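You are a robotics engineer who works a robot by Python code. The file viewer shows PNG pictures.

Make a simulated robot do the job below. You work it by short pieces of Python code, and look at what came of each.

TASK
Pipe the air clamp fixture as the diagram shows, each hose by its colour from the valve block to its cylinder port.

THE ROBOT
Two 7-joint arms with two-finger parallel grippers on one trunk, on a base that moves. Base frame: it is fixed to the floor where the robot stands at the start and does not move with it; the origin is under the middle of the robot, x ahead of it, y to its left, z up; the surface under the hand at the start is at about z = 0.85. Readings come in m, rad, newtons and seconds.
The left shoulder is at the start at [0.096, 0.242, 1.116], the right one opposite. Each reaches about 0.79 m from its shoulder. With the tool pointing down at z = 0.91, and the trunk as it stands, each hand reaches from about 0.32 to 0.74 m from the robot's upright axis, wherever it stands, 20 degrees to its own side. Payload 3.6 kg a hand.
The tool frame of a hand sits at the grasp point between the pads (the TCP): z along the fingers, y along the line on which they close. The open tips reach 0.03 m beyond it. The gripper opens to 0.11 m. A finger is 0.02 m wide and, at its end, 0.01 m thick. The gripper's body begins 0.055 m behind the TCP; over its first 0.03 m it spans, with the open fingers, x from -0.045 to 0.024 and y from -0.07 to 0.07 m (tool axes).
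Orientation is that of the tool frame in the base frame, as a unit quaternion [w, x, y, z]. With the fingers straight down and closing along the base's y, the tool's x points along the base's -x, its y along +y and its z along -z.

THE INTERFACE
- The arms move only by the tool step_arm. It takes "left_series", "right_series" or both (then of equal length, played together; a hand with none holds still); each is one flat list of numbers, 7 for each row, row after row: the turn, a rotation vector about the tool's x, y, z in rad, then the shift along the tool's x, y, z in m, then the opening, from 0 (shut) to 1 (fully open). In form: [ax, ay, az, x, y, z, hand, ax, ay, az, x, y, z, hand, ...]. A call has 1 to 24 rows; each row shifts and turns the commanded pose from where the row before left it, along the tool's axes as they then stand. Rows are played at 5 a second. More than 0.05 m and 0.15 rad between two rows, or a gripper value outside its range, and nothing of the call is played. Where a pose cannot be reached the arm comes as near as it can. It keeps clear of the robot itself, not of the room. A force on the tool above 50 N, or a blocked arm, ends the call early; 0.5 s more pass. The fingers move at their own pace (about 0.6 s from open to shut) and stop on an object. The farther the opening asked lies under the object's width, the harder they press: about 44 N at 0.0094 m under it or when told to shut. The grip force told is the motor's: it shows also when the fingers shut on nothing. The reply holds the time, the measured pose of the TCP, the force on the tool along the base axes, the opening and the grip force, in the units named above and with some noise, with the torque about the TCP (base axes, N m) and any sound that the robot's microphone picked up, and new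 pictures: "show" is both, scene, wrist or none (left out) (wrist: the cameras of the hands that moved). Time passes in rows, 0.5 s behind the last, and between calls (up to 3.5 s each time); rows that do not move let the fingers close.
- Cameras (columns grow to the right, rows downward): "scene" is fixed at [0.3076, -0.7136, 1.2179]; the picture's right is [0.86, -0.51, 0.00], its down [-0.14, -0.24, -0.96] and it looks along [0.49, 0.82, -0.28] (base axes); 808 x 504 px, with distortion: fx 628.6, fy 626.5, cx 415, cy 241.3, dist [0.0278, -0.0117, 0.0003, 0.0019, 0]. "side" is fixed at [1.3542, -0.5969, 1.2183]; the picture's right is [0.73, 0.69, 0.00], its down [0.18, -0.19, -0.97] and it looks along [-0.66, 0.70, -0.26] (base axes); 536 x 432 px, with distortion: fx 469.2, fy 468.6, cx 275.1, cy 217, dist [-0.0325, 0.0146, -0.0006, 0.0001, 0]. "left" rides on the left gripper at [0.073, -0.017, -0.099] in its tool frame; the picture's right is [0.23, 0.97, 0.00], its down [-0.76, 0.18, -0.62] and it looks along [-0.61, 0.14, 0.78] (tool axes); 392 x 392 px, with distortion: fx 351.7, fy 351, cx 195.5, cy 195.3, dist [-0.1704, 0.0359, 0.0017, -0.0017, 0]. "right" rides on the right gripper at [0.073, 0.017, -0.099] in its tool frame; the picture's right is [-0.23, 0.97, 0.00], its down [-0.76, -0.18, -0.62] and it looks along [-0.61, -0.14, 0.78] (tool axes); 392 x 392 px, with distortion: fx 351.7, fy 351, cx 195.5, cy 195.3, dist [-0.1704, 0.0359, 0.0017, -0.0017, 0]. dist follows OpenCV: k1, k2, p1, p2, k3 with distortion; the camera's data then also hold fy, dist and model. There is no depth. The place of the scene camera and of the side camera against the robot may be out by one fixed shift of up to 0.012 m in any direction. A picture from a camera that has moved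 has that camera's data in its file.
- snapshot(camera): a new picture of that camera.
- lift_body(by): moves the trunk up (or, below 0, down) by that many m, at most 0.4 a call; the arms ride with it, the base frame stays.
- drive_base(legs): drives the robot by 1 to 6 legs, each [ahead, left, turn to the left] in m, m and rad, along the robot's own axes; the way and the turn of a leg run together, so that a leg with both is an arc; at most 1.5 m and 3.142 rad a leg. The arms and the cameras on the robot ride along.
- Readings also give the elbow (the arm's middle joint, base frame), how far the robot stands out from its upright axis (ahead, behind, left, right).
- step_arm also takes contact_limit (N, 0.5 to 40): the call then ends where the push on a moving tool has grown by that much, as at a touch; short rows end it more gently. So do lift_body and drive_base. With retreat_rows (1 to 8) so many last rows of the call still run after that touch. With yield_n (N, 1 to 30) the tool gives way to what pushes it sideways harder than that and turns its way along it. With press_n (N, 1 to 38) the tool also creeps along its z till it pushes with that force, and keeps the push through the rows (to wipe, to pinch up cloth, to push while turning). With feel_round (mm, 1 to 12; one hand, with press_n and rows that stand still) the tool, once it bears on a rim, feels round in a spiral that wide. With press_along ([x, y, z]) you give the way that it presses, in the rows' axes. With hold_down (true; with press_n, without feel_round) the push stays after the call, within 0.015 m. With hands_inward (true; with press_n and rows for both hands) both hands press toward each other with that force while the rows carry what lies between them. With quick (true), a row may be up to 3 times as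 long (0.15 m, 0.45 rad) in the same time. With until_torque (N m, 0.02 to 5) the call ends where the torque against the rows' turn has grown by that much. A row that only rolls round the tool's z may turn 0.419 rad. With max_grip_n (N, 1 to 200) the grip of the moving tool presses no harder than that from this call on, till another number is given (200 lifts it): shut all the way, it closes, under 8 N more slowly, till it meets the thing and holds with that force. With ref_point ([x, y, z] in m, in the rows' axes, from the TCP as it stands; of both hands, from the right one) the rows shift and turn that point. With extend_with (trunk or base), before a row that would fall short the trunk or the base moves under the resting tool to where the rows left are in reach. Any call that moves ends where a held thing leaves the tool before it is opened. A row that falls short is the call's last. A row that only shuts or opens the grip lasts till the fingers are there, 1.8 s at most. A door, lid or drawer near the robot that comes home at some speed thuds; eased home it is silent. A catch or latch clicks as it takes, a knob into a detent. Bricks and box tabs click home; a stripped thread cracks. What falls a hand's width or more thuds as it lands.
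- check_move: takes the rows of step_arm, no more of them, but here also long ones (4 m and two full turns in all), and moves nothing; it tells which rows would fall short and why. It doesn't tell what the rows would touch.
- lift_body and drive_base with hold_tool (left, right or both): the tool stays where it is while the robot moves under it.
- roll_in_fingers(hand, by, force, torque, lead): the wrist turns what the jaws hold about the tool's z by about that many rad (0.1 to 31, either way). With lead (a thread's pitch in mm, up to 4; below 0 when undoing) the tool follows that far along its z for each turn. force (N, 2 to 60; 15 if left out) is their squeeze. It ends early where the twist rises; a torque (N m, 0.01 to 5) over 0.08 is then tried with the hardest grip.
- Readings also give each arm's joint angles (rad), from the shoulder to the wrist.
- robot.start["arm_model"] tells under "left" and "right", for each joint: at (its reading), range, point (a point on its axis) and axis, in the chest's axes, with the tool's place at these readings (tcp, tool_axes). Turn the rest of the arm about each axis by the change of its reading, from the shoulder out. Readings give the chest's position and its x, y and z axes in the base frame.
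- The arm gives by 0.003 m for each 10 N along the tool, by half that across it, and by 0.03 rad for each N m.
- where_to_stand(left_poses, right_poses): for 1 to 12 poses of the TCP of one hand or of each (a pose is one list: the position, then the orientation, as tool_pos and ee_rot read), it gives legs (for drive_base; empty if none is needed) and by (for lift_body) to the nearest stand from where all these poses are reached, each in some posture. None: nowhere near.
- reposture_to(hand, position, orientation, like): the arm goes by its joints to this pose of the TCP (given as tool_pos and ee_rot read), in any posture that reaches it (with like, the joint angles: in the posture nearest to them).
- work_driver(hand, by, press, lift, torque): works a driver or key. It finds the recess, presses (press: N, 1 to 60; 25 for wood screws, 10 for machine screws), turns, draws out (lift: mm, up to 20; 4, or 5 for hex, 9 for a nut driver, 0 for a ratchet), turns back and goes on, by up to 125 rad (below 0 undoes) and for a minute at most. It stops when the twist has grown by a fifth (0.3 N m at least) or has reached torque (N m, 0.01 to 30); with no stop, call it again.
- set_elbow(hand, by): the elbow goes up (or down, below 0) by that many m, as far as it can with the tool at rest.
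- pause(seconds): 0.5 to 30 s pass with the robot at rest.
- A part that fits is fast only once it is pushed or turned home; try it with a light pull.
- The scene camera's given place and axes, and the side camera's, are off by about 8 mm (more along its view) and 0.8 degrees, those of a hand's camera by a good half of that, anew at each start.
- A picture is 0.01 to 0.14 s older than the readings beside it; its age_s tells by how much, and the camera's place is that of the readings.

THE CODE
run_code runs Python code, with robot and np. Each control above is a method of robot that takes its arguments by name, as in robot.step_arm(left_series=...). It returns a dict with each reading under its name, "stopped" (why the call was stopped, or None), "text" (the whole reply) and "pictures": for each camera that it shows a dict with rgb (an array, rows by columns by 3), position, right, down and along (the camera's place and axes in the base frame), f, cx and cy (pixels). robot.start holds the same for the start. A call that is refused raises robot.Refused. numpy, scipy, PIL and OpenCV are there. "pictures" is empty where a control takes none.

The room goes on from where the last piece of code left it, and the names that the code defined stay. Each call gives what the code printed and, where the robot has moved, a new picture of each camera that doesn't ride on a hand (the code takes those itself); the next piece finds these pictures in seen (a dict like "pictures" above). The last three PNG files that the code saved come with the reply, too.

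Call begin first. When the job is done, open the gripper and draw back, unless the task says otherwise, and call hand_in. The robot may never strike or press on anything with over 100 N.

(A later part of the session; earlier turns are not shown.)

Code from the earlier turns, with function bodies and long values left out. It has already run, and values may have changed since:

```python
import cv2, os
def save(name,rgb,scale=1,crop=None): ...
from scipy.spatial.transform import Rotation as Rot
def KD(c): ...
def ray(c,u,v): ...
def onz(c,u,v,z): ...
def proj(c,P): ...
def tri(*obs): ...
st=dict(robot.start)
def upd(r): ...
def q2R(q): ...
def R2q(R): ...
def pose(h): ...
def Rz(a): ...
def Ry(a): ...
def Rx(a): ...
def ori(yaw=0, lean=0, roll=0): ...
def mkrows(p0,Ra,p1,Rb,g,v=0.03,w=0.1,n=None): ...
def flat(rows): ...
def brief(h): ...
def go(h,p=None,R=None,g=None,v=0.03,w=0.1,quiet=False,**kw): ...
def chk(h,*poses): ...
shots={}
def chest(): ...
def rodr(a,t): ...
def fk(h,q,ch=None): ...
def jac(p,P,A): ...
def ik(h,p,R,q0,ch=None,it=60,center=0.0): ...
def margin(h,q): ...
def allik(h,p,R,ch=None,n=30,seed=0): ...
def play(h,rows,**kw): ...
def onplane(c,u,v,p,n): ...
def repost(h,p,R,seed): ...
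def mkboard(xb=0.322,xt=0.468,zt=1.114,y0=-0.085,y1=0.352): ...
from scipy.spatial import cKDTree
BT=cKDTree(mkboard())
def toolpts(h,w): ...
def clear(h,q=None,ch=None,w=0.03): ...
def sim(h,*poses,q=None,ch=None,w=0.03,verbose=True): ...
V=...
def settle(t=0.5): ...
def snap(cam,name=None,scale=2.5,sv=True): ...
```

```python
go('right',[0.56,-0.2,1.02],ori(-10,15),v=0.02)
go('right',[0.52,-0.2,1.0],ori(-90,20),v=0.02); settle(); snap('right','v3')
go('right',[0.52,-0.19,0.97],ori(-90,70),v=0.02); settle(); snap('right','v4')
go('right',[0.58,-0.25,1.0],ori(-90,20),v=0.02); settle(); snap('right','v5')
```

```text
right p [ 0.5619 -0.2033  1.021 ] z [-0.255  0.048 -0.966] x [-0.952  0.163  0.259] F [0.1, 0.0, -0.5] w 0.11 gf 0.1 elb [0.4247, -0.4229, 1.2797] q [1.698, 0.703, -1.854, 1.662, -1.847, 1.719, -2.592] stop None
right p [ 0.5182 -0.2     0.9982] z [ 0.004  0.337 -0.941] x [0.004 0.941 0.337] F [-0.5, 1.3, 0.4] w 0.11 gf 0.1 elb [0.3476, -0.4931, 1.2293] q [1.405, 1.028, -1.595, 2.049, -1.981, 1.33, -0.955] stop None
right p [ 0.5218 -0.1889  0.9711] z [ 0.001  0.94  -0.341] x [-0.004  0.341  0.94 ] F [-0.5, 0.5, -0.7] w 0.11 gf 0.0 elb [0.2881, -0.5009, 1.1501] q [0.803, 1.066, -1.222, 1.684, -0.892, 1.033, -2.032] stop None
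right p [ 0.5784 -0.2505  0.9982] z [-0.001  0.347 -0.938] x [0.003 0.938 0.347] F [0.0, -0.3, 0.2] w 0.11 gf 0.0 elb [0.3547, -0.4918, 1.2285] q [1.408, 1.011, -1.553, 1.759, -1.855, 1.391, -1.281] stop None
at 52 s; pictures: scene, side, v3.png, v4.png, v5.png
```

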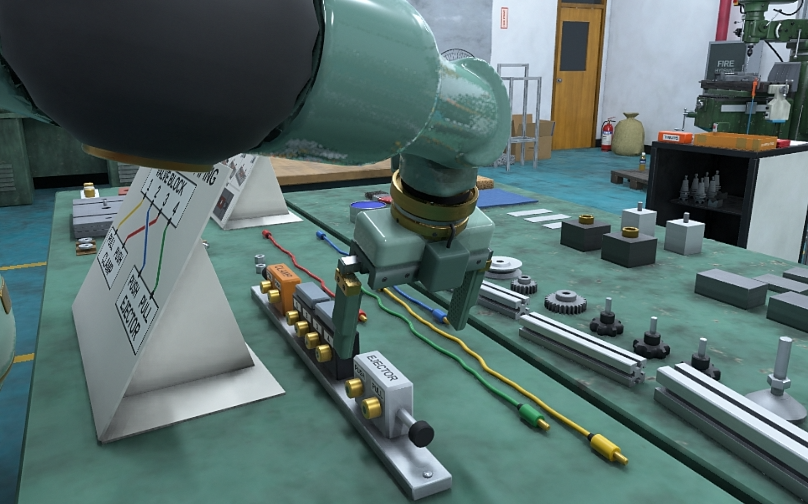

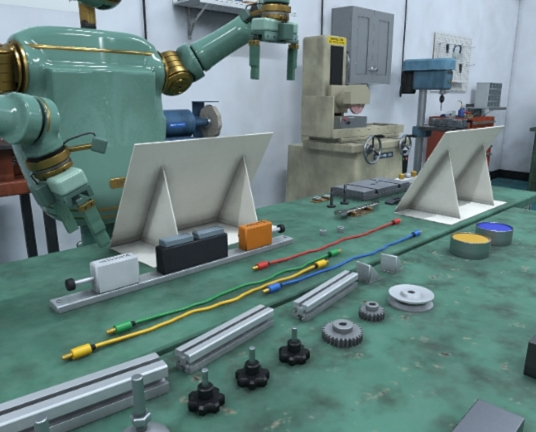

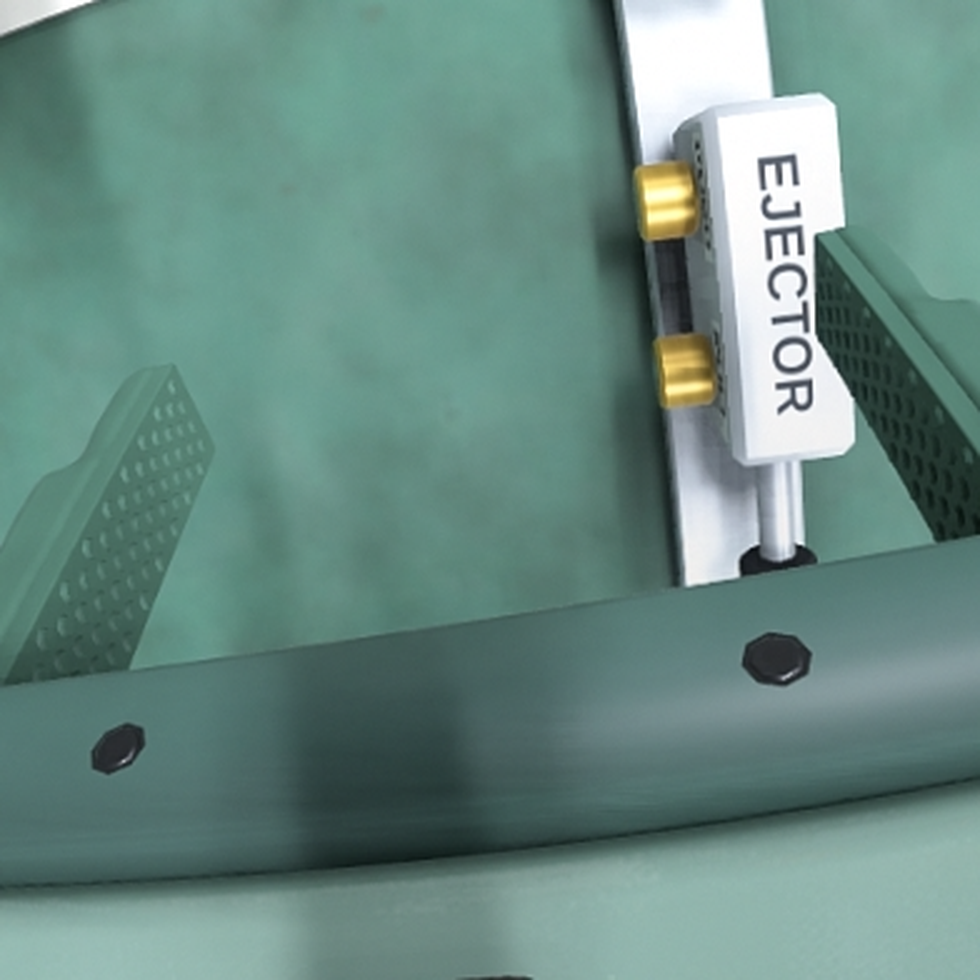

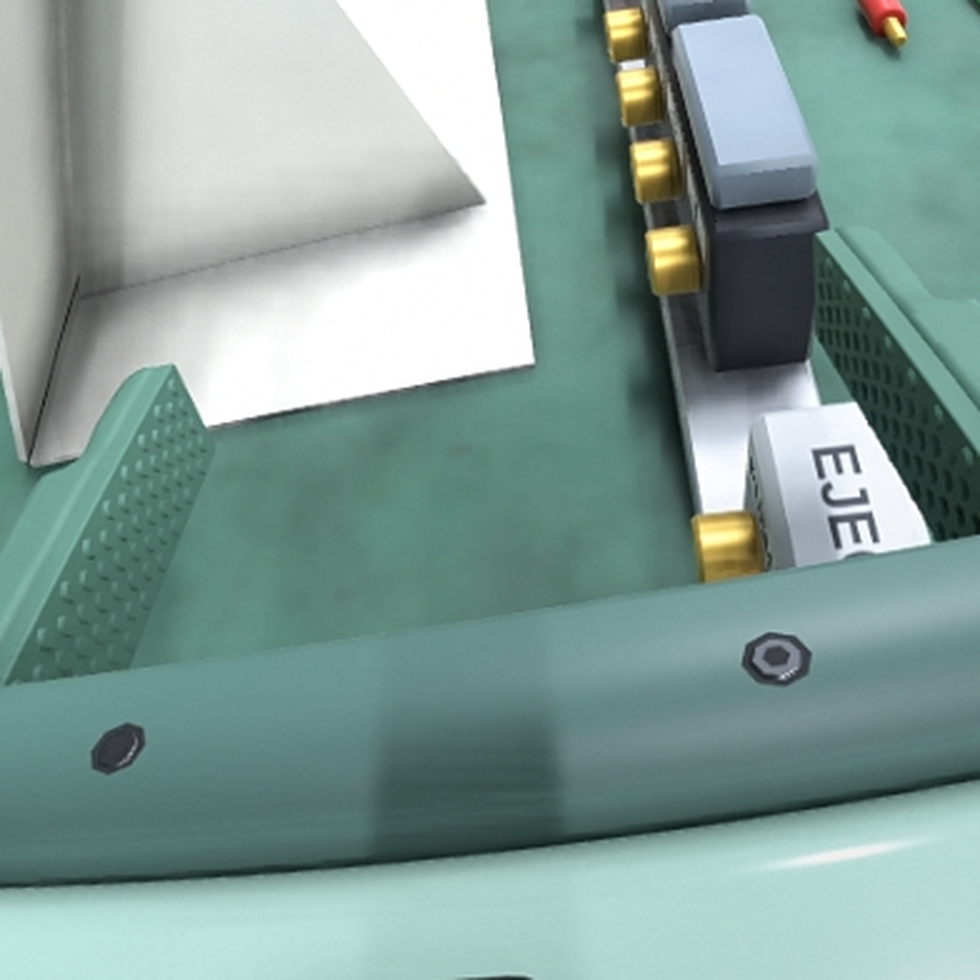

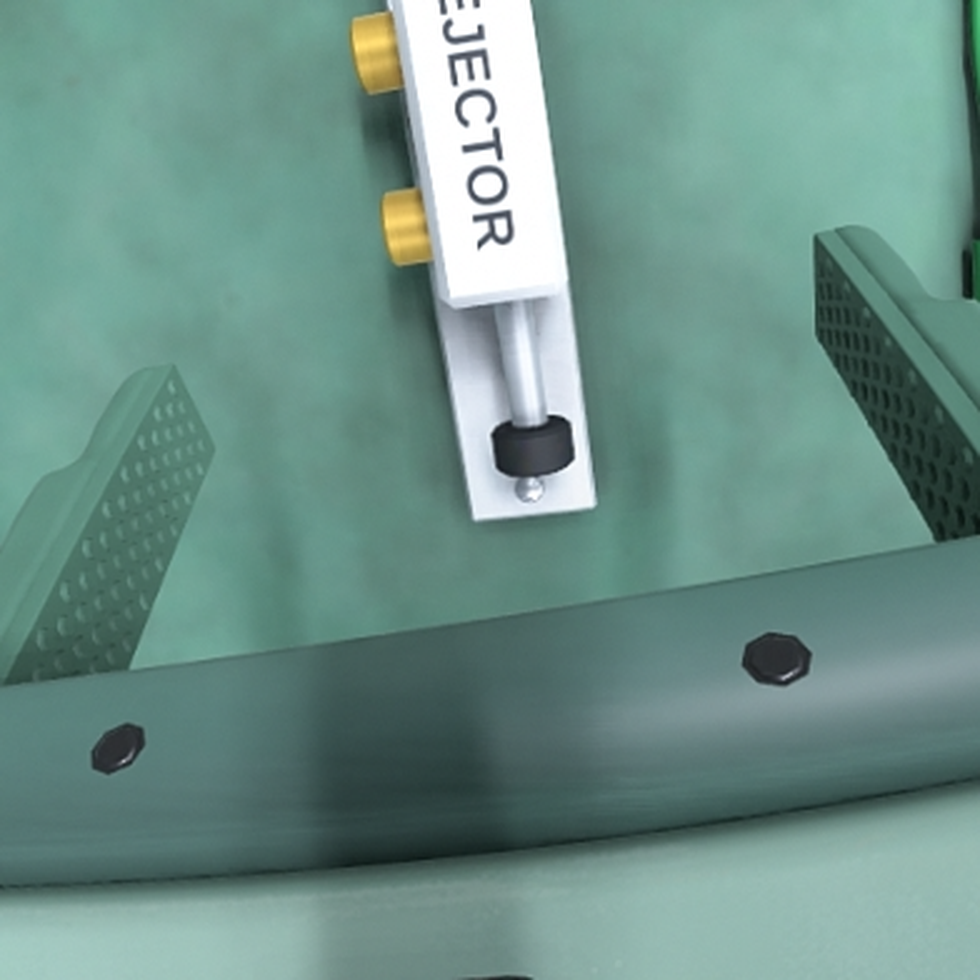

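```python
VL=[([0.6,0.25,1.15],ori(0,0)),([0.6,0.2,1.05],ori(0,10)),([0.56,0.16,0.99],ori(0,18)),([0.55,0.06,1.0],ori(10,18)),([0.58,0.16,1.02],ori(10,18)),([0.61,0.16,1.02],ori(90,20)),([0.70,0.22,1.0],ori(90,20))]
print(sim('left',*VL,w=0.11)[0]); chk('left',*VL[:5])
```

```text
sim [0.6  0.25 1.15] err 0.0000 margin 0.09 clear [0.118 0.184 0.212] q [ 2.09  0.79 -1.97  1.71  2.4  -1.76  1.38] elb [0.388 0.445 1.364]
  sim [0.6  0.2  1.05] err 0.0000 margin 0.46 clear [0.076 0.121 0.153] q [ 1.86  0.6  -1.99  1.55  2.39 -1.66  1.36] elb [0.436 0.397 1.317]
  sim [0.56 0.16 0.99] err 0.0000 margin 0.46 clear [0.035 0.077 0.115] q [ 1.73  0.5  -2.02  1.55  2.4  -1.6   1.4 ] elb [0.454 0.369 1.283]
  sim [0.55 0.06 1.  ] err 0.0000 margin 0.40 clear [0.026 0.078 0.116] q [ 1.74  0.28 -2.01  1.49  2.46 -1.5   1.66] elb [0.474 0.303 1.289]
  sim [0.58 0.16 1.02] err 0.0000 margin 0.36 clear [0.032 0.088 0.122] q [ 1.79  0.5  -2.02  1.49  2.5  -1.62  1.5 ] elb [0.452 0.369 1.299]
  sim [0.61 0.16 1.02] err 0.0000 margin 0.33 clear [0.063 0.097 0.133] q [ 1.94  0.63 -2.23  1.66  2.34 -0.96  2.54] elb [0.428 0.407 1.331]
  sim [0.7  0.22 1.  ] err 0.0000 margin 0.28 clear [0.087 0.093 0.116] q [ 1.74  0.54 -2.11  1.1   2.58 -1.22  2.21] elb [0.448 0.382 1.282]
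True
every row is in reach
at 52 s; pictures: scene, side
```

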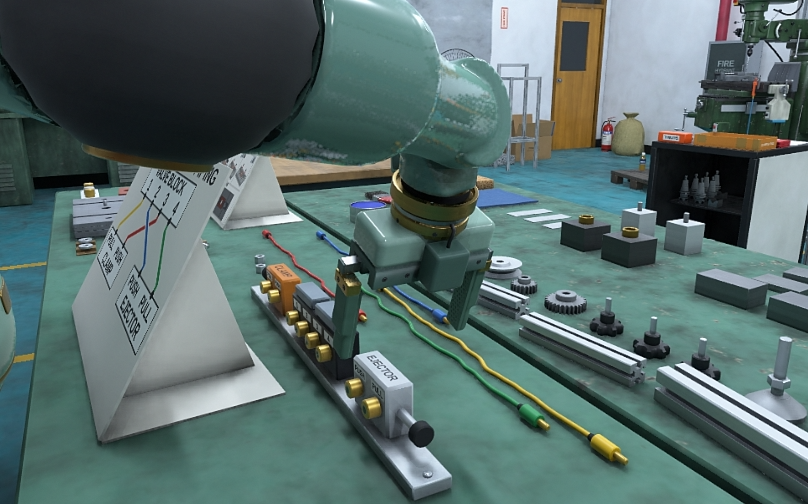

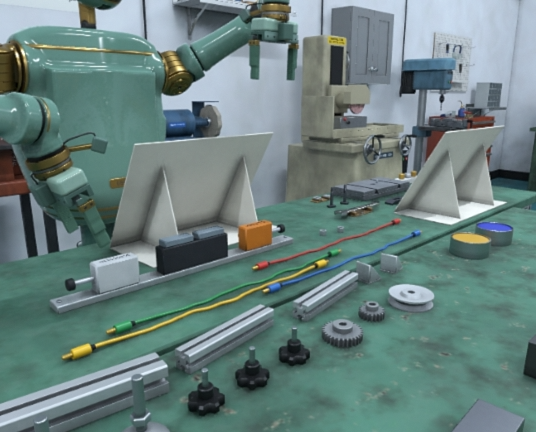

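```python
go('right',[0.715,-0.28,0.97],ori(-90,20),v=0.025); settle(); snap('right','g0',sv=False)
go('left',*VL[0],v=0.025);go('left',*VL[1],v=0.02); settle(); snap('left','w0')
go('left',*VL[2],v=0.015); settle(); snap('left','w1'); print(clear('left',w=.11))
go('left',[0.555,0.06,1.0],VL[3][1],v=0.015); settle(); snap('left','w2'); print(clear('left',w=.11))
```

```text
right p [ 0.7132 -0.2773  0.9693] z [-0.003  0.343 -0.939] x [-0.002  0.939  0.343] F [-0.1, -0.4, -0.2] w 0.11 gf 0.0 elb [0.4346, -0.3918, 1.2134] q [1.436, 0.599, -1.593, 0.876, -1.702, 1.506, -1.82] stop None
left p [0.6008 0.2486 1.147 ] z [ 0.002 -0.    -1.   ] x [-1.     0.004 -0.002] F [0.0, -0.1, -0.1] w 0.1097 gf 0.0 elb [0.3878, 0.4446, 1.3639] q [2.086, 0.794, -1.963, 1.717, 2.396, -1.754, 1.386] stop None
left p [0.6012 0.2017 1.053 ] z [-0.175 -0.    -0.985] x [-0.985 -0.004  0.175] F [0.4, -0.5, 0.4] w 0.1097 gf 0.0 elb [0.4343, 0.3994, 1.3193] q [1.862, 0.609, -1.986, 1.557, 2.4, -1.674, 1.365] stop None
left p [0.5569 0.1582 0.9898] z [-0.306  0.004 -0.952] x [-0.952 -0.003  0.306] F [0.1, 0.2, -0.4] w 0.1097 gf 0.1 elb [0.4539, 0.3722, 1.284] q [1.731, 0.51, -2.014, 1.571, 2.393, -1.602, 1.422] stop None
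[0.032 0.077 0.116]
left p [0.5585 0.0626 0.9976] z [-0.309 -0.048 -0.95 ] x [-0.936 -0.162  0.313] F [-0.5, 0.1, -0.6] w 0.1097 gf 0.0 elb [0.4744, 0.3029, 1.2859] q [1.726, 0.279, -1.988, 1.447, 2.466, -1.538, 1.644] stop None
[0.035 0.087 0.115]
at 62 s; pictures: scene, side, w0.png, w1.png, w2.png
```

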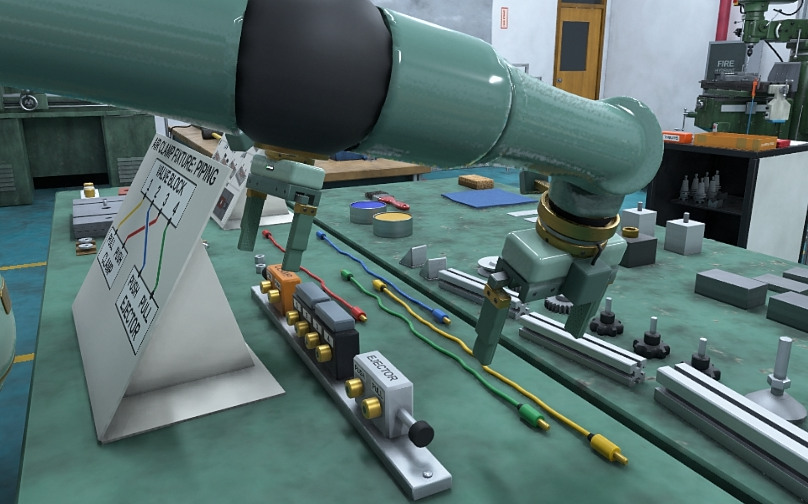

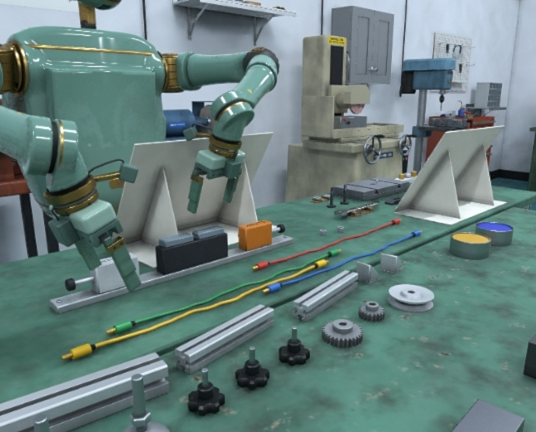

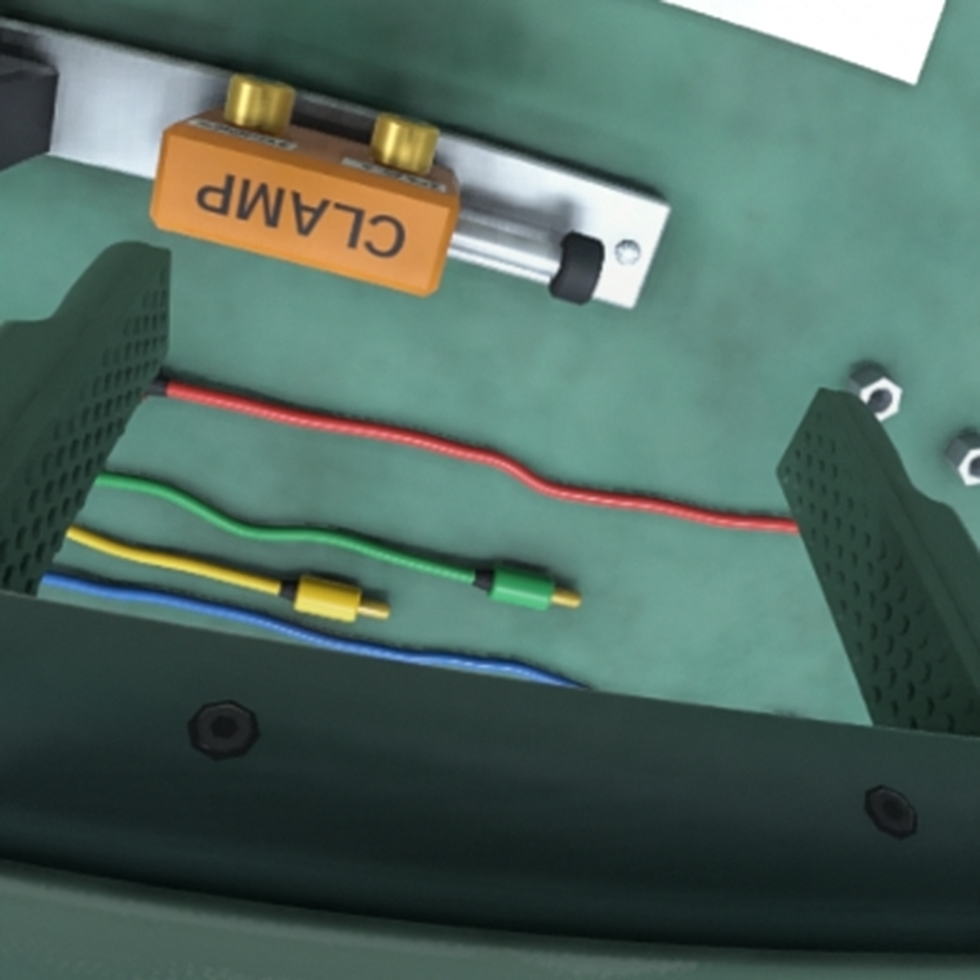

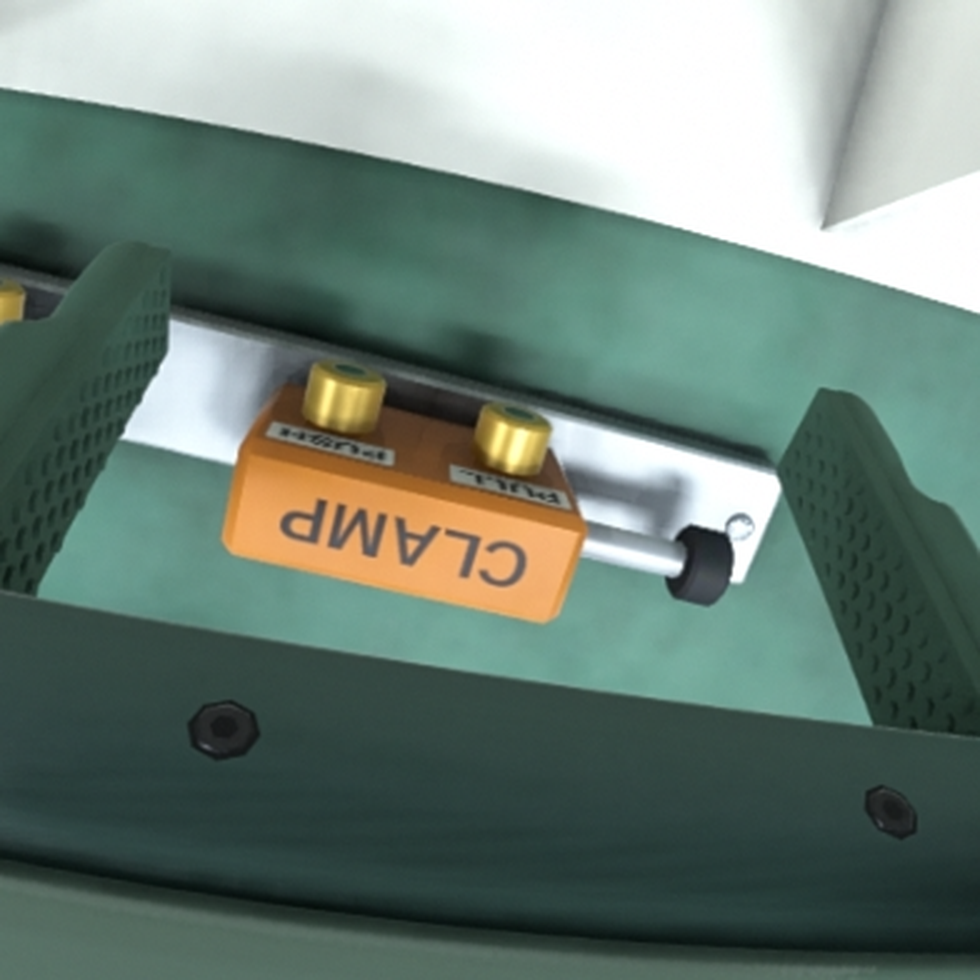

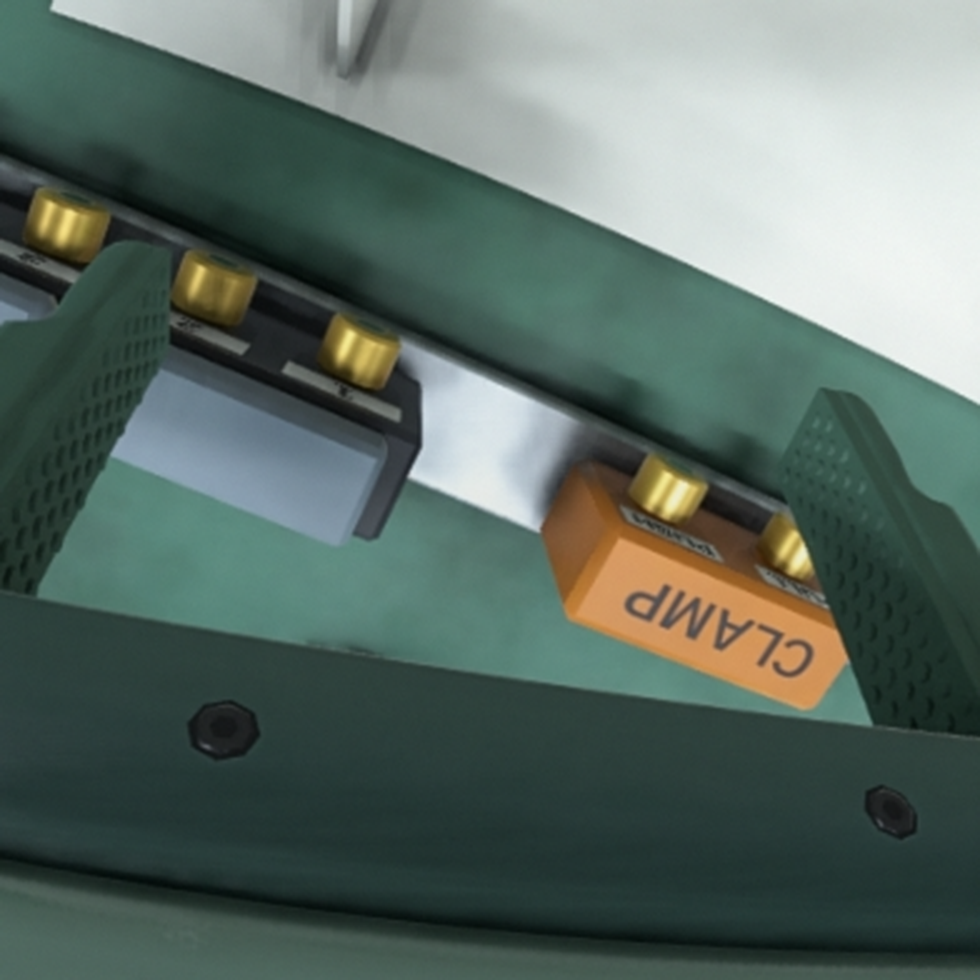

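```python
VL2=[([0.60,0.14,1.02],ori(10,18)),([0.60,0.15,1.02],ori(80,20)),([0.58,0.13,1.0],ori(80,20)),([0.59,0.22,1.0],ori(80,55))]
ok,_=sim('left',*VL2,w=0.11); chk('left',*VL2)
if ok:
    for i,v in enumerate(VL2):
        go('left',*v,v=0.02)
        if i>=2: settle(); snap('left','w%d'%(i+1))
S0=robot.start['pictures']['scene']; 
S1=snap('scene')
def rect(c,o,ex,ey,W,H,res):
    g=np.stack(np.meshgrid(np.arange(W),np.arange(H)),-1).reshape(-1,2)*res
    uv=proj(c,o+g[:,:1]*ex+g[:,1:]*ey).reshape(H,W,2).astype(np.float32)
    return cv2.remap(np.ascontiguousarray(c['rgb']),uv[...,0],uv[...,1],cv2.INTER_CUBIC)
dn=np.array([0.322-0.468,0,0.85-1.114]);dn/=np.linalg.norm(dn)
acc=np.mean([rect(snap('scene'),np.array([0.468,0.36,1.114]),np.array([0,-1.,0]),dn,900,620,0.0005).astype(float) for i in range(4)],0)
save('diagram.png',acc)
```

```text
sim [0.6  0.14 1.02] err 0.0000 margin 0.33 clear [0.044 0.091 0.117] q [ 1.76  0.42 -1.99  1.36  2.53 -1.67  1.5 ] elb [0.464 0.345 1.292]
  sim [0.6  0.15 1.02] err 0.0000 margin 0.33 clear [0.065 0.096 0.125] q [ 1.9   0.63 -2.17  1.65  2.36 -1.04  2.42] elb [0.432 0.404 1.323]
  sim [0.58 0.13 1.  ] err 0.0000 margin 0.36 clear [0.046 0.076 0.154] q [ 1.88  0.59 -2.2   1.72  2.27 -0.94  2.49] elb [0.438 0.396 1.318]
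  sim [0.59 0.22 1.  ] err 0.0019 margin 0.00 clear [0.049 0.03  0.131] q [ 1.37  0.94 -1.67  1.41  2.86 -1.31  1.81] elb [0.367 0.476 1.212]
every row is in reach
left p [0.5981 0.1402 1.0226] z [-0.308 -0.059 -0.95 ] x [-0.935 -0.166  0.314] F [1.0, -0.9, -0.2] w 0.1097 gf 0.1 elb [0.4634, 0.3478, 1.2938] q [1.759, 0.429, -1.977, 1.377, 2.536, -1.676, 1.51] stop None
left p [0.5997 0.1497 1.0194] z [-0.051 -0.334 -0.941] x [-0.163 -0.927  0.338] F [0.6, 1.2, 0.4] w 0.1097 gf 0.1 elb [0.4314, 0.4077, 1.3139] q [1.869, 0.641, -2.124, 1.66, 2.316, -1.072, 2.464] stop None
left p [0.5817 0.1307 1.0026] z [-0.064 -0.336 -0.94 ] x [-0.168 -0.925  0.342] F [0.3, 0.6, 0.6] w 0.1097 gf 0.2 elb [0.4326, 0.4019, 1.3084] q [1.847, 0.613, -2.14, 1.717, 2.248, -1.002, 2.519] stop None
left p [0.5884 0.2193 0.9996] z [-0.139 -0.809 -0.571] x [-0.105 -0.561  0.821] F [0.0, -1.1, 0.2] w 0.1097 gf 0.0 elb [0.363, 0.4782, 1.2038] q [1.351, 0.951, -1.648, 1.426, 2.85, -1.306, 1.817] stop None
at 70 s; pictures: scene, side, w3.png, w4.png, diagram.png
```

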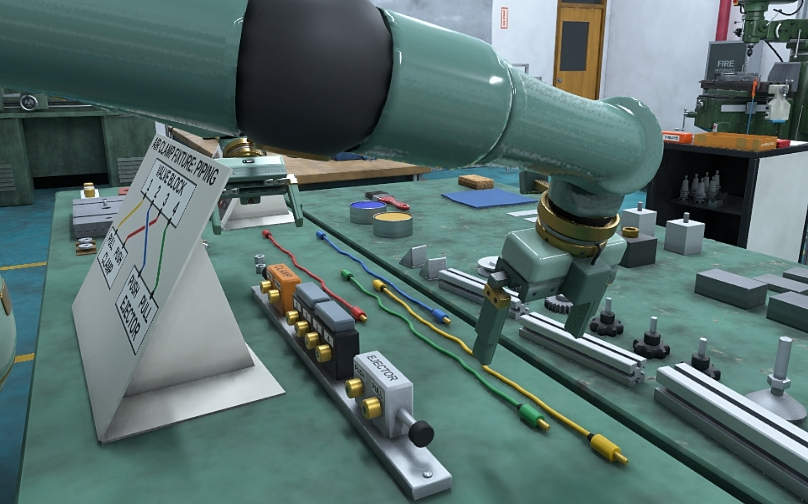

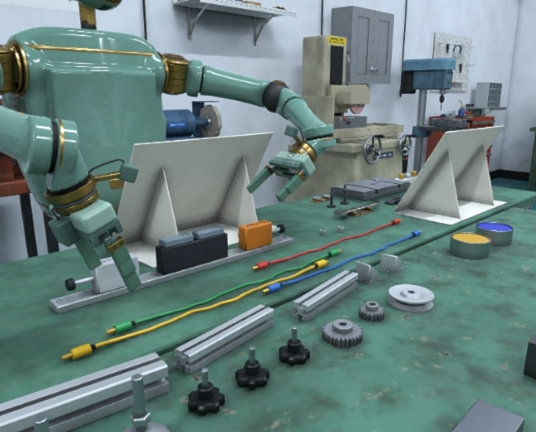

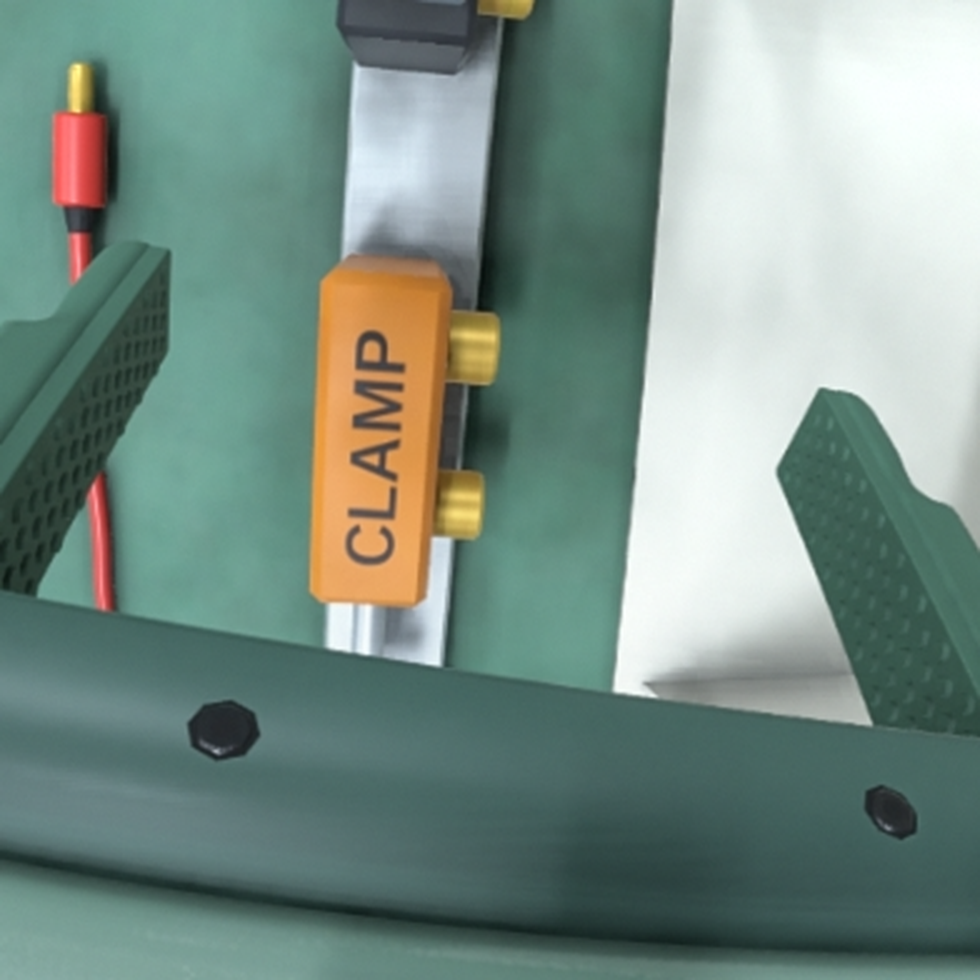

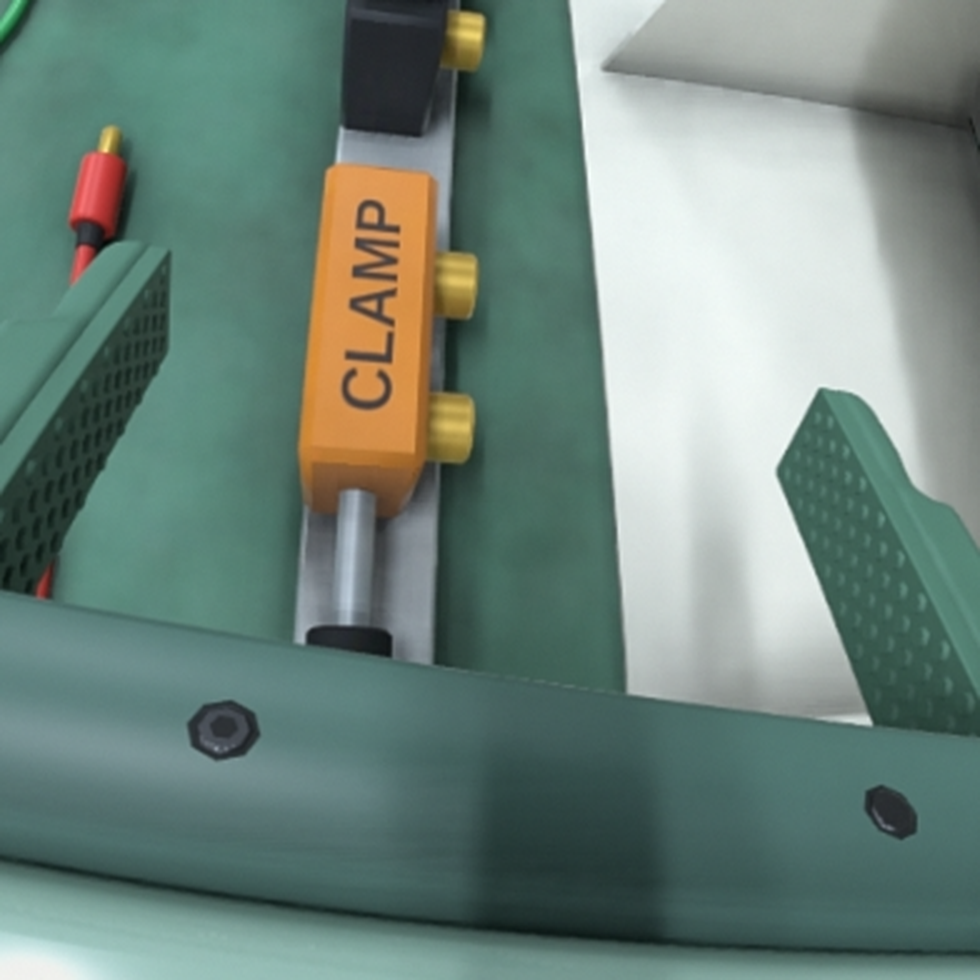

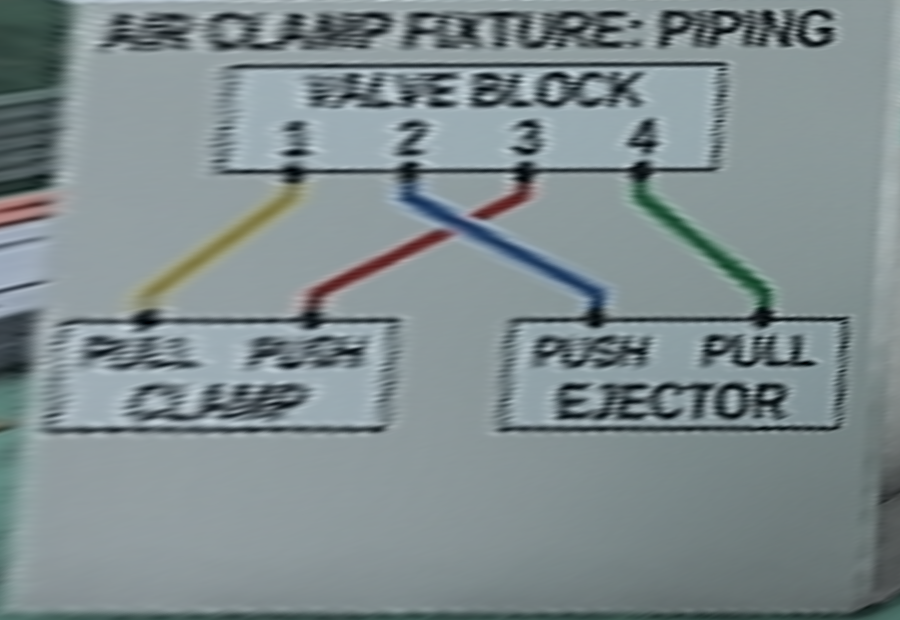

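```python
go('left',[0.64,0.28,1.05],ori(80,20),v=0.02)
from scipy.optimize import least_squares
from scipy import ndimage as ndi
shots['S']=dict(S0,cam='scene'); shots['D']=dict(robot.start['pictures']['side'],cam='side')
PN=['EL','ES','4','3','2','1','CS','CL']
s0=np.array([-0.217,-0.173,-0.081,-0.039,0.003,0.045,0.137,0.181])
def cyl(P,ax,r,l,n=32):
    e1=np.cross(ax,[0,0,1.]);e1/=np.linalg.norm(e1);e2=np.cross(ax,e1);t=np.linspace(0,2*np.pi,n,endpoint=False)[:,None]
    c=P+r*(np.cos(t)*e1+np.sin(t)*e2); return np.vstack([c,c+ax*l])
def hsv(c,k=4):
    big=cv2.resize(np.ascontiguousarray(c['rgb']),None,fx=k,fy=k,interpolation=cv2.INTER_CUBIC)
    H=cv2.cvtColor(big.astype(np.float32)/255,cv2.COLOR_RGB2HSV); return big,H
def goldmask(c,k=4):
    big,H=hsv(c,k); m=(H[...,0]>37)&(H[...,0]<75)&(H[...,1]>0.33)
    return ndi.binary_opening(m,iterations=3),big
DIRS=np.array([[np.cos(a),np.sin(a)] for a in np.linspace(0,2*np.pi,12,endpoint=False)])
vis={'r2':[0,1],'v0':[0,1],'v1':[0,1],'v2':[2,3,4],'v3':[0,1],'v4':[2,3,4,5],'r1':[0,1,2,3,4,5],'w0':[6,7],'w1':[6,7],'w2':[3,5,6],'w3':[6,7],'S':[0,1,2,3,4,5,6]}
sil=[];tiles=[]
for n,ids in vis.items():
    c=shots[n]; m,big=goldmask(c)
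    for i in ids:
        P=np.array([0.56+0.045*s0[i],s0[i],0.889]); uv=proj(c,cyl(P,np.array([1,-0.045,0]),0.011,0.014))
        cen=(uv.mean(0)+.5)*4-.5; rad=np.linalg.norm(uv-uv.mean(0),axis=1).max()*4
        lab,nl=ndi.label(ndi.binary_closing(m,iterations=2)); cs=np.array(ndi.center_of_mass(lab>0,lab,range(1,nl+1)))[:,::-1]; sz=ndi.sum(lab>0,lab,range(1,nl+1))
        d=np.linalg.norm(cs-cen,axis=1)+1e3*(sz<0.25*rad**2); j=d.argmin()
        pts=np.argwhere(lab==j+1)[:,::-1]; hull=cv2.convexHull(pts.astype(np.int32))
        sil.append((n,i,(((pts+.5)/4-.5)@DIRS.T).max(0)))
        b=big.copy(); cv2.polylines(b,[hull],True,(255,0,255),1)
        t=cv2.getRectSubPix(b,(int(rad*3),int(rad*3)),tuple(map(float,cs[j]))); t=cv2.resize(t,(150,150)); cv2.putText(t,n+':'+PN[i],(2,14),0,0.5,(255,0,0),1); tiles.append(t)
while len(tiles)%8: tiles.append(np.zeros((150,150,3),np.uint8))
save('tiles.png',np.vstack([np.hstack(tiles[i:i+8]) for i in range(0,len(tiles),8)]))
```

```text
left p [0.6428 0.2788 1.0494] z [-0.065 -0.333 -0.941] x [-0.16  -0.927  0.339] F [0.6, -0.2, 0.3] w 0.1097 gf 0.0 elb [0.3947, 0.4584, 1.2727] q [1.686, 0.859, -1.772, 1.391, 2.417, -1.548, 2.304] stop None
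at 72 s; pictures: scene, side, tiles.png
```

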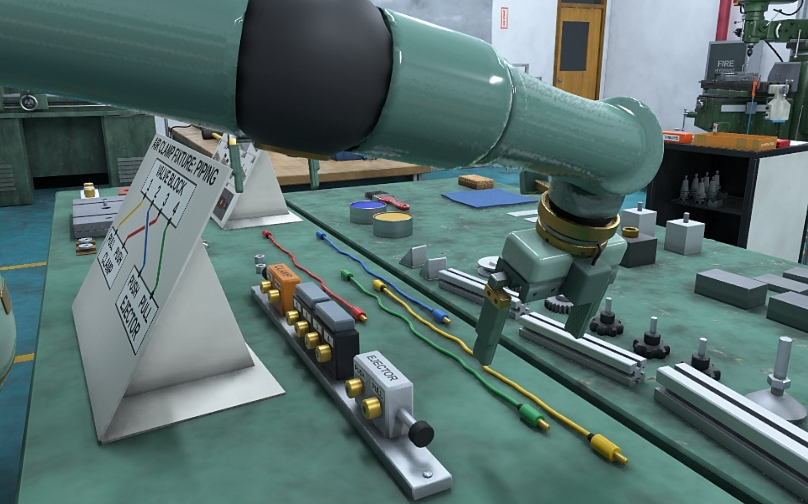

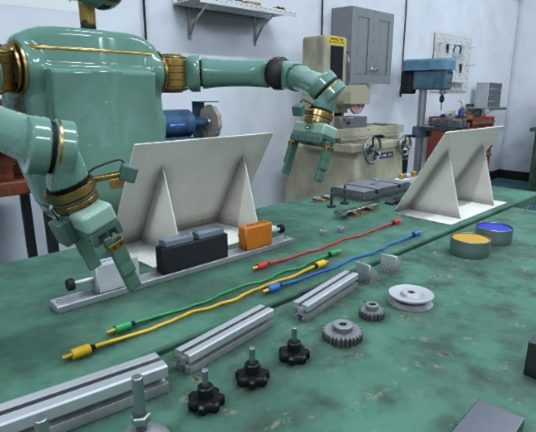

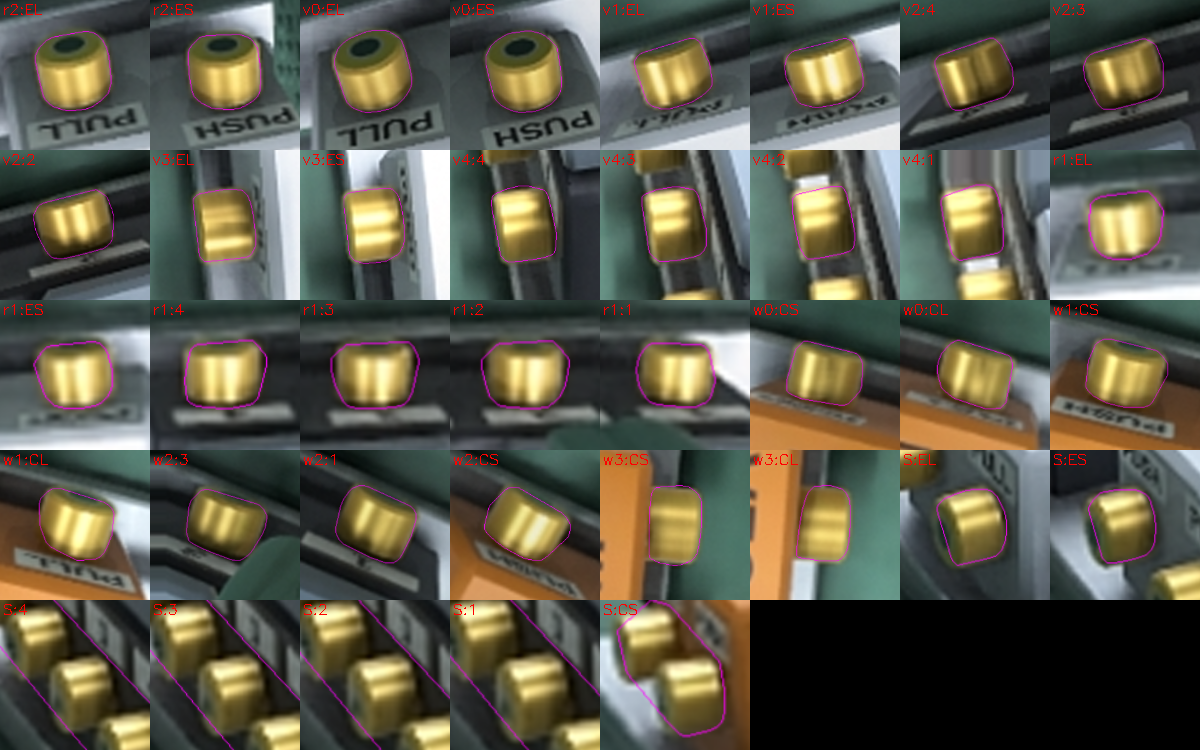

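```python
def px(U,V,k=2.5): return np.array([(U+.5)/k-.5,(V+.5)/k-.5])
PT={'screwR':dict(r1=(268,261),r2=(392,412),v0=(300,505),v1=(221,527),v5=(530,489),S=(427,474),D=(59,301.5)),
'railRF':dict(r2=(352,370),v0=(248,461),v5=(473,520),r1=(247,229),S=(413.5,489)),
'railRB':dict(r2=(385,457),v0=(302,551),v5=(596,507),r1=(260,291),S=(451.5,477.5)),
'plateR':dict(r1=(645,109),v1=(882,119),v2=(361,230),v4=(534,364),w2=(51,9),S=(285,392)),
'gusR':dict(v2=(615,98),w2=(344,76)),
'gusR-':dict(v4=(486,203),S=(254,365.5)),
'gusL':dict(w1=(824,231),w3=(645,683)),
'screwL':dict(w0=(627,252),w1=(739,526),diag=(437,300),l2=(436,300),D=(285,236.5)),
'railLF':dict(w0=(669,207),w1=(779,473),S=(251,286)),
'railLB':dict(w0=(633,308),w1=(740,583),diag=(446,328)),
'redtip':dict(w3=(81,64),w4=(112,127),v4=(899,44),S=(366,319.5),D=(252.5,268)),
'topR':dict(r1=(775,130),S=(226,177),D=(134.5,143.5)),
'topL':dict(diag=(725,317),D=(272.5,132.5),S=(156,134)),
}
HOLE=[('r2',0,625,340),('r2',1,769,310),('v0',0,541,427),('v0',1,712,383),('w1',6,349,370),('w1',7,516,414)]
CI={'right':0,'left':1,'scene':2,'side':3}
def corr(c,dl):
    B=np.stack([c['right'],c['down'],c['along']],1); B2=B@Rot.from_rotvec(dl[3:]).as_matrix()
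    return dict(c,position=np.array(c['position'])+B@dl[:3],right=B2[:,0],down=B2[:,1],along=B2[:,2])
def ob(n,uv): return np.array(uv,float) if n in('S','D') else px(*uv)
X0=[tri(*[(shots[n],*ob(n,uv)) for n,uv in o.items()])[0] for o in PT.values()]
VN=sorted(set([n for o in PT.values() for n in o]+list(vis))-{'S','D'})
TIP={'right':[(172,365,1,-1),(214,447,0,-1),(815,235,1,1),(816,335,0,1)],'left':[(171,250,1,-1),(168,350,0,-1),(820,389,1,1),(778,470,0,1)]}
def toolcam(h):
    cs=[c for c in shots.values() if c['cam']==h and 'tp' in c]
    f=lambda k:np.mean([c['tR'].T@np.array(c[k]) for c in cs],0)
    return dict(cs[0],position=np.mean([c['tR'].T@(c['position']-c['tp']) for c in cs],0),right=f('right'),down=f('down'),along=f('along'))
TC={h:toolcam(h) for h in('left','right')}
for h in TC: print(h,TC[h]['position'],TC[h]['right'],TC[h]['along'])
def unpack(x):
    return x[:24].reshape(4,6),x[24:32],x[32:37],x[37:40],x[40:40+3*len(PT)].reshape(-1,3),x[40+3*len(PT):].reshape(-1,6)
def portpos(s,g): 
    ax=np.array([np.cos(g[1]),np.sin(g[1]),0]); lat=np.array([-ax[1],ax[0],0]); return np.array([g[0],0,g[2]])+s[:,None]*lat,ax
def res(x,show=False):
    dl,s,g,tp,X,dv=unpack(x); C={n:corr(corr(shots[n],dl[CI[shots[n]['cam']]]),dv[VN.index(n)] if n in VN else np.zeros(6)) for n in VN+['S','D']}
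    PP,ax=portpos(s,g); r=[]
    for n,i,sup in sil:
        if n in('S','r1'): continue
        e=((proj(C[n],cyl(PP[i],ax,g[3],g[4]))@DIRS.T).max(0)-sup)
        if n=='w3': e=e[DIRS[:,0]>-0.1]
        r+=list(e/0.9)
        if show: print(n,PN[i],np.abs(e).mean().round(2),end='; ')
    for (k,o),Xk in zip(PT.items(),X):
        for n,uv in o.items():
            e=proj(C[n],Xk)[0]-ob(n,uv); r+=list(e/0.6)
            if show: print(k,n,e.round(1),end='; ')
    for n,i,U,V_ in HOLE:
        e=proj(C[n],PP[i])[0]-px(U,V_); r+=list(e/0.4)
        if show: print('hole',n,e.round(1),end='; ')
    for h in TIP:
        c=corr(TC[h],dl[CI[h]])
        for U,V_,a,sg in TIP[h]:
            e=proj(c,np.array([tp[a],sg*0.055,tp[2]]))[0]-px(U,V_); r+=list(e/0.8)
            if show: print('tip',h,e.round(1),end='; ')
    r+=list((dl/np.array([[.003]*3+[.006]*3]*2+[[.008]*3+[.012]*3]*2)).ravel())
    r+=list((dv/np.array([.0004]*3+[.0015]*3)).ravel())
    return np.array(r)
x0=np.r_[np.zeros(24),s0,[0.56,-0.045,0.889,0.011,0.014],[-0.008,0.008,0.03],np.ravel(X0),np.zeros(6*len(VN))]
sol=least_squares(res,x0,loss='soft_l1',x_scale=0.001,diff_step=None,max_nfev=40)
res(sol.x,True); DL,sP,gP,tpP,XP,dv=unpack(sol.x)
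print('\n',DL,sP,np.diff(sP),gP,tpP); print(dict(zip(PT,XP))); PORT,AX=portpos(sP,gP); print(PORT,np.degrees(gP[1]))
```

```text
left [ 0.0734 -0.0177 -0.0988] [0.2265 0.974  0.0001] [-0.6068  0.141   0.7822]
right [ 0.0731  0.0169 -0.0993] [-0.226   0.9741  0.0003] [-0.6073 -0.1411  0.7818]
r2 EL 0.27; r2 ES 0.38; v0 EL 0.46; v0 ES 0.41; v1 EL 0.34; v1 ES 0.31; v2 4 0.29; v2 3 0.43; v2 2 0.49; v3 EL 0.37; v3 ES 0.52; v4 4 0.55; v4 3 0.52; v4 2 0.53; v4 1 0.43; w0 CS 0.49; w0 CL 0.51; w1 CS 0.46; w1 CL 1.02; w2 3 0.5; w2 1 0.47; w2 CS 1.03; w3 CS 0.68; w3 CL 0.5; screwR r1 [-0.1 -0.3]; screwR r2 [0.2 0.4]; screwR v0 [-0.2 -0. ]; screwR v1 [0.6 0.5]; screwR v5 [-0.3  0.1]; screwR S [-0.2  0.4]; screwR D [-0.2 -0.3]; railRF r2 [-0.1  0.2]; railRF v0 [ 0.  -0.1]; railRF v5 [0.3 0.1]; railRF r1 [0.1 0.3]; railRF S [-1.   0.1]; railRB r2 [ 0.2 -0.3]; railRB v0 [-0.6 -0.6]; railRB v5 [0.3 0.1]; railRB r1 [0.2 0.1]; railRB S [ 0.2 -0.6]; plateR r1 [0.2 0.4]; plateR v1 [-0.2 -0. ]; plateR v2 [-0.2 -0.4]; plateR v4 [-0.1 -0.5]; plateR w2 [0.  0.2]; plateR S [0.3 0.4]; gusR v2 [-0.1 -0.2]; gusR w2 [-0.   0.2]; gusR- v4 [-0.2 -0.2]; gusR- S [0.3 0.3]; gusL w1 [-0.3 -0.3]; gusL w3 [-0.2  0.5]; screwL w0 [ 0.1 -0.1]; screwL w1 [-0.5  0.1]; screwL diag [ 0.4 -0.2]; screwL l2 [0.2 0.1]; screwL D [ 0.  -0.5]; railLF w0 [-0.5 -0.6]; railLF w1 [0.7 0.6]; railLF S [0.1 0.5]; railLB w0 [-0.1  0.1]; railLB w1 [ 0.1 -0.1]; railLB diag [-0.  0.]; redtip w3 [ 0.3 -0.7]; redtip w4 [-0.4  0.7]; redtip v4 [0.2 0.1]; redtip S [-0.5 -1.6]; redtip D [-0.   0.1]; topR r1 [ 0.1 -0.6]; topR S [ 1.3 -0.6]; topR D [-0.1  2. ]; topL diag [-0.1  0.1]; topL D [0.3 0. ]; topL S [-0.3  0. ]; hole r2 [-0.3  1. ]; hole r2 [0.1 1.1]; hole v0 [0.4 0.5]; hole v0 [1.1 0.8]; hole w1 [-0.1  0.7]; hole w1 [0.5 0.4]; tip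 right [0.1 0. ]; tip right [-0.2  0.4]; tip right [-0.2  0.1]; tip right [ 0.  -0.4]; tip left [0.1 0.4]; tip left [0.2 0.3]; tip left [ 0.4 -0.5]; tip left [-0.1 -0.2]; 
 [[-0.0013  0.0026 -0.0015 -0.0006  0.0067 -0.0037]
 [-0.001  -0.0014  0.0004 -0.0069 -0.0002 -0.0022]
 [ 0.0063 -0.0079  0.0102 -0.0103 -0.0006  0.0141]
 [-0.0064  0.0015  0.0035 -0.0031  0.0171  0.0017]] [-0.2174 -0.1736 -0.0802 -0.0403 -0.0005  0.0392  0.1318  0.1758] [0.0438 0.0934 0.0399 0.0398 0.0397 0.0926 0.0439] [ 0.5648 -0.0605  0.8911  0.0087  0.0131] [-0.0086  0.0099  0.0285]
{'screwR': array([ 0.5704, -0.301 ,  0.8639]), 'railRF': array([ 0.551 , -0.3087,  0.8617]), 'railRB': array([ 0.5897, -0.3118,  0.8605]), 'plateR': array([ 0.5198, -0.076 ,  0.8512]), 'gusR': array([0.5095, 0.0079, 0.8495]), 'gusR-': array([0.5098, 0.0083, 0.8506]), 'gusL': array([0.5109, 0.2569, 0.8559]), 'screwL': array([0.6045, 0.2573, 0.8622]), 'railLF': array([0.586 , 0.2672, 0.8589]), 'railLB': array([0.6244, 0.2658, 0.8604]), 'redtip': array([0.6894, 0.0556, 0.8555]), 'topR': array([ 0.4788, -0.0751,  1.1076]), 'topL': array([0.4823, 0.3444, 1.1088])}
[[ 0.5516 -0.217   0.8911]
 [ 0.5543 -0.1733  0.8911]
 [ 0.5599 -0.0801  0.8911]
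 [ 0.5623 -0.0403  0.8911]
 [ 0.5647 -0.0005  0.8911]
 [ 0.5671  0.0391  0.8911]
 [ 0.5727  0.1316  0.8911]
 [ 0.5754  0.1754  0.8911]] -3.4649355964736204
at 72 s; pictures: none, as the robot has not moved
```

```python
def cc(c): return corr(c,DL[CI[c['cam']]])
PORT=dict(zip(PN,PORT)); YAW=np.degrees(gP[1]); LAT=np.array([-AX[1],AX[0],0])
BT=cKDTree(np.vstack([mkboard(0.33,0.481,1.109,-0.078,0.346)[:-60],[[0.511+(0.448-0.511)*t,y,0.853+(1.06-0.853)*t] for y in(0.008,0.258) for t in np.linspace(0,1,30)]]))
def top(c,cen,z,half=0.05,res=0.000125,grid=0.01):
    N=int(2*half/res); o=np.array([cen[0]+half,cen[1]+half,z])
    im=rect(cc(c),o,np.array([0,-1.,0]),np.array([-1.,0,0]),N,N,res).copy()
    for k in np.arange(np.ceil((cen[0]-half)/grid),np.floor((cen[0]+half)/grid)+1):
        v=int((o[0]-k*grid)/res); cv2.line(im,(0,v),(12,v),(255,255,255),1); cv2.putText(im,'%.2f'%(k*grid),(14,v+4),0,0.4,(255,255,255),1)
    for k in np.arange(np.ceil((cen[1]-half)/grid),np.floor((cen[1]+half)/grid)+1):
        u=int((o[1]-k*grid)/res); cv2.line(im,(u,0),(u,12),(255,255,255),1); cv2.putText(im,'%.2f'%(k*grid),(u-15,26),0,0.4,(255,255,255),1)
    return im,(lambda u,v:np.array([o[0]-v*res,o[1]-u*res,z]))
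snap('right','g0')
a,f=top(shots['g0'],[0.72,-0.27],0.859); b,f2=top(shots['w3'],[0.69,0.08],0.859)
save('t.png',np.hstack([a,b]))
```

```text
at 72 s; pictures: g0.png, t.png
```

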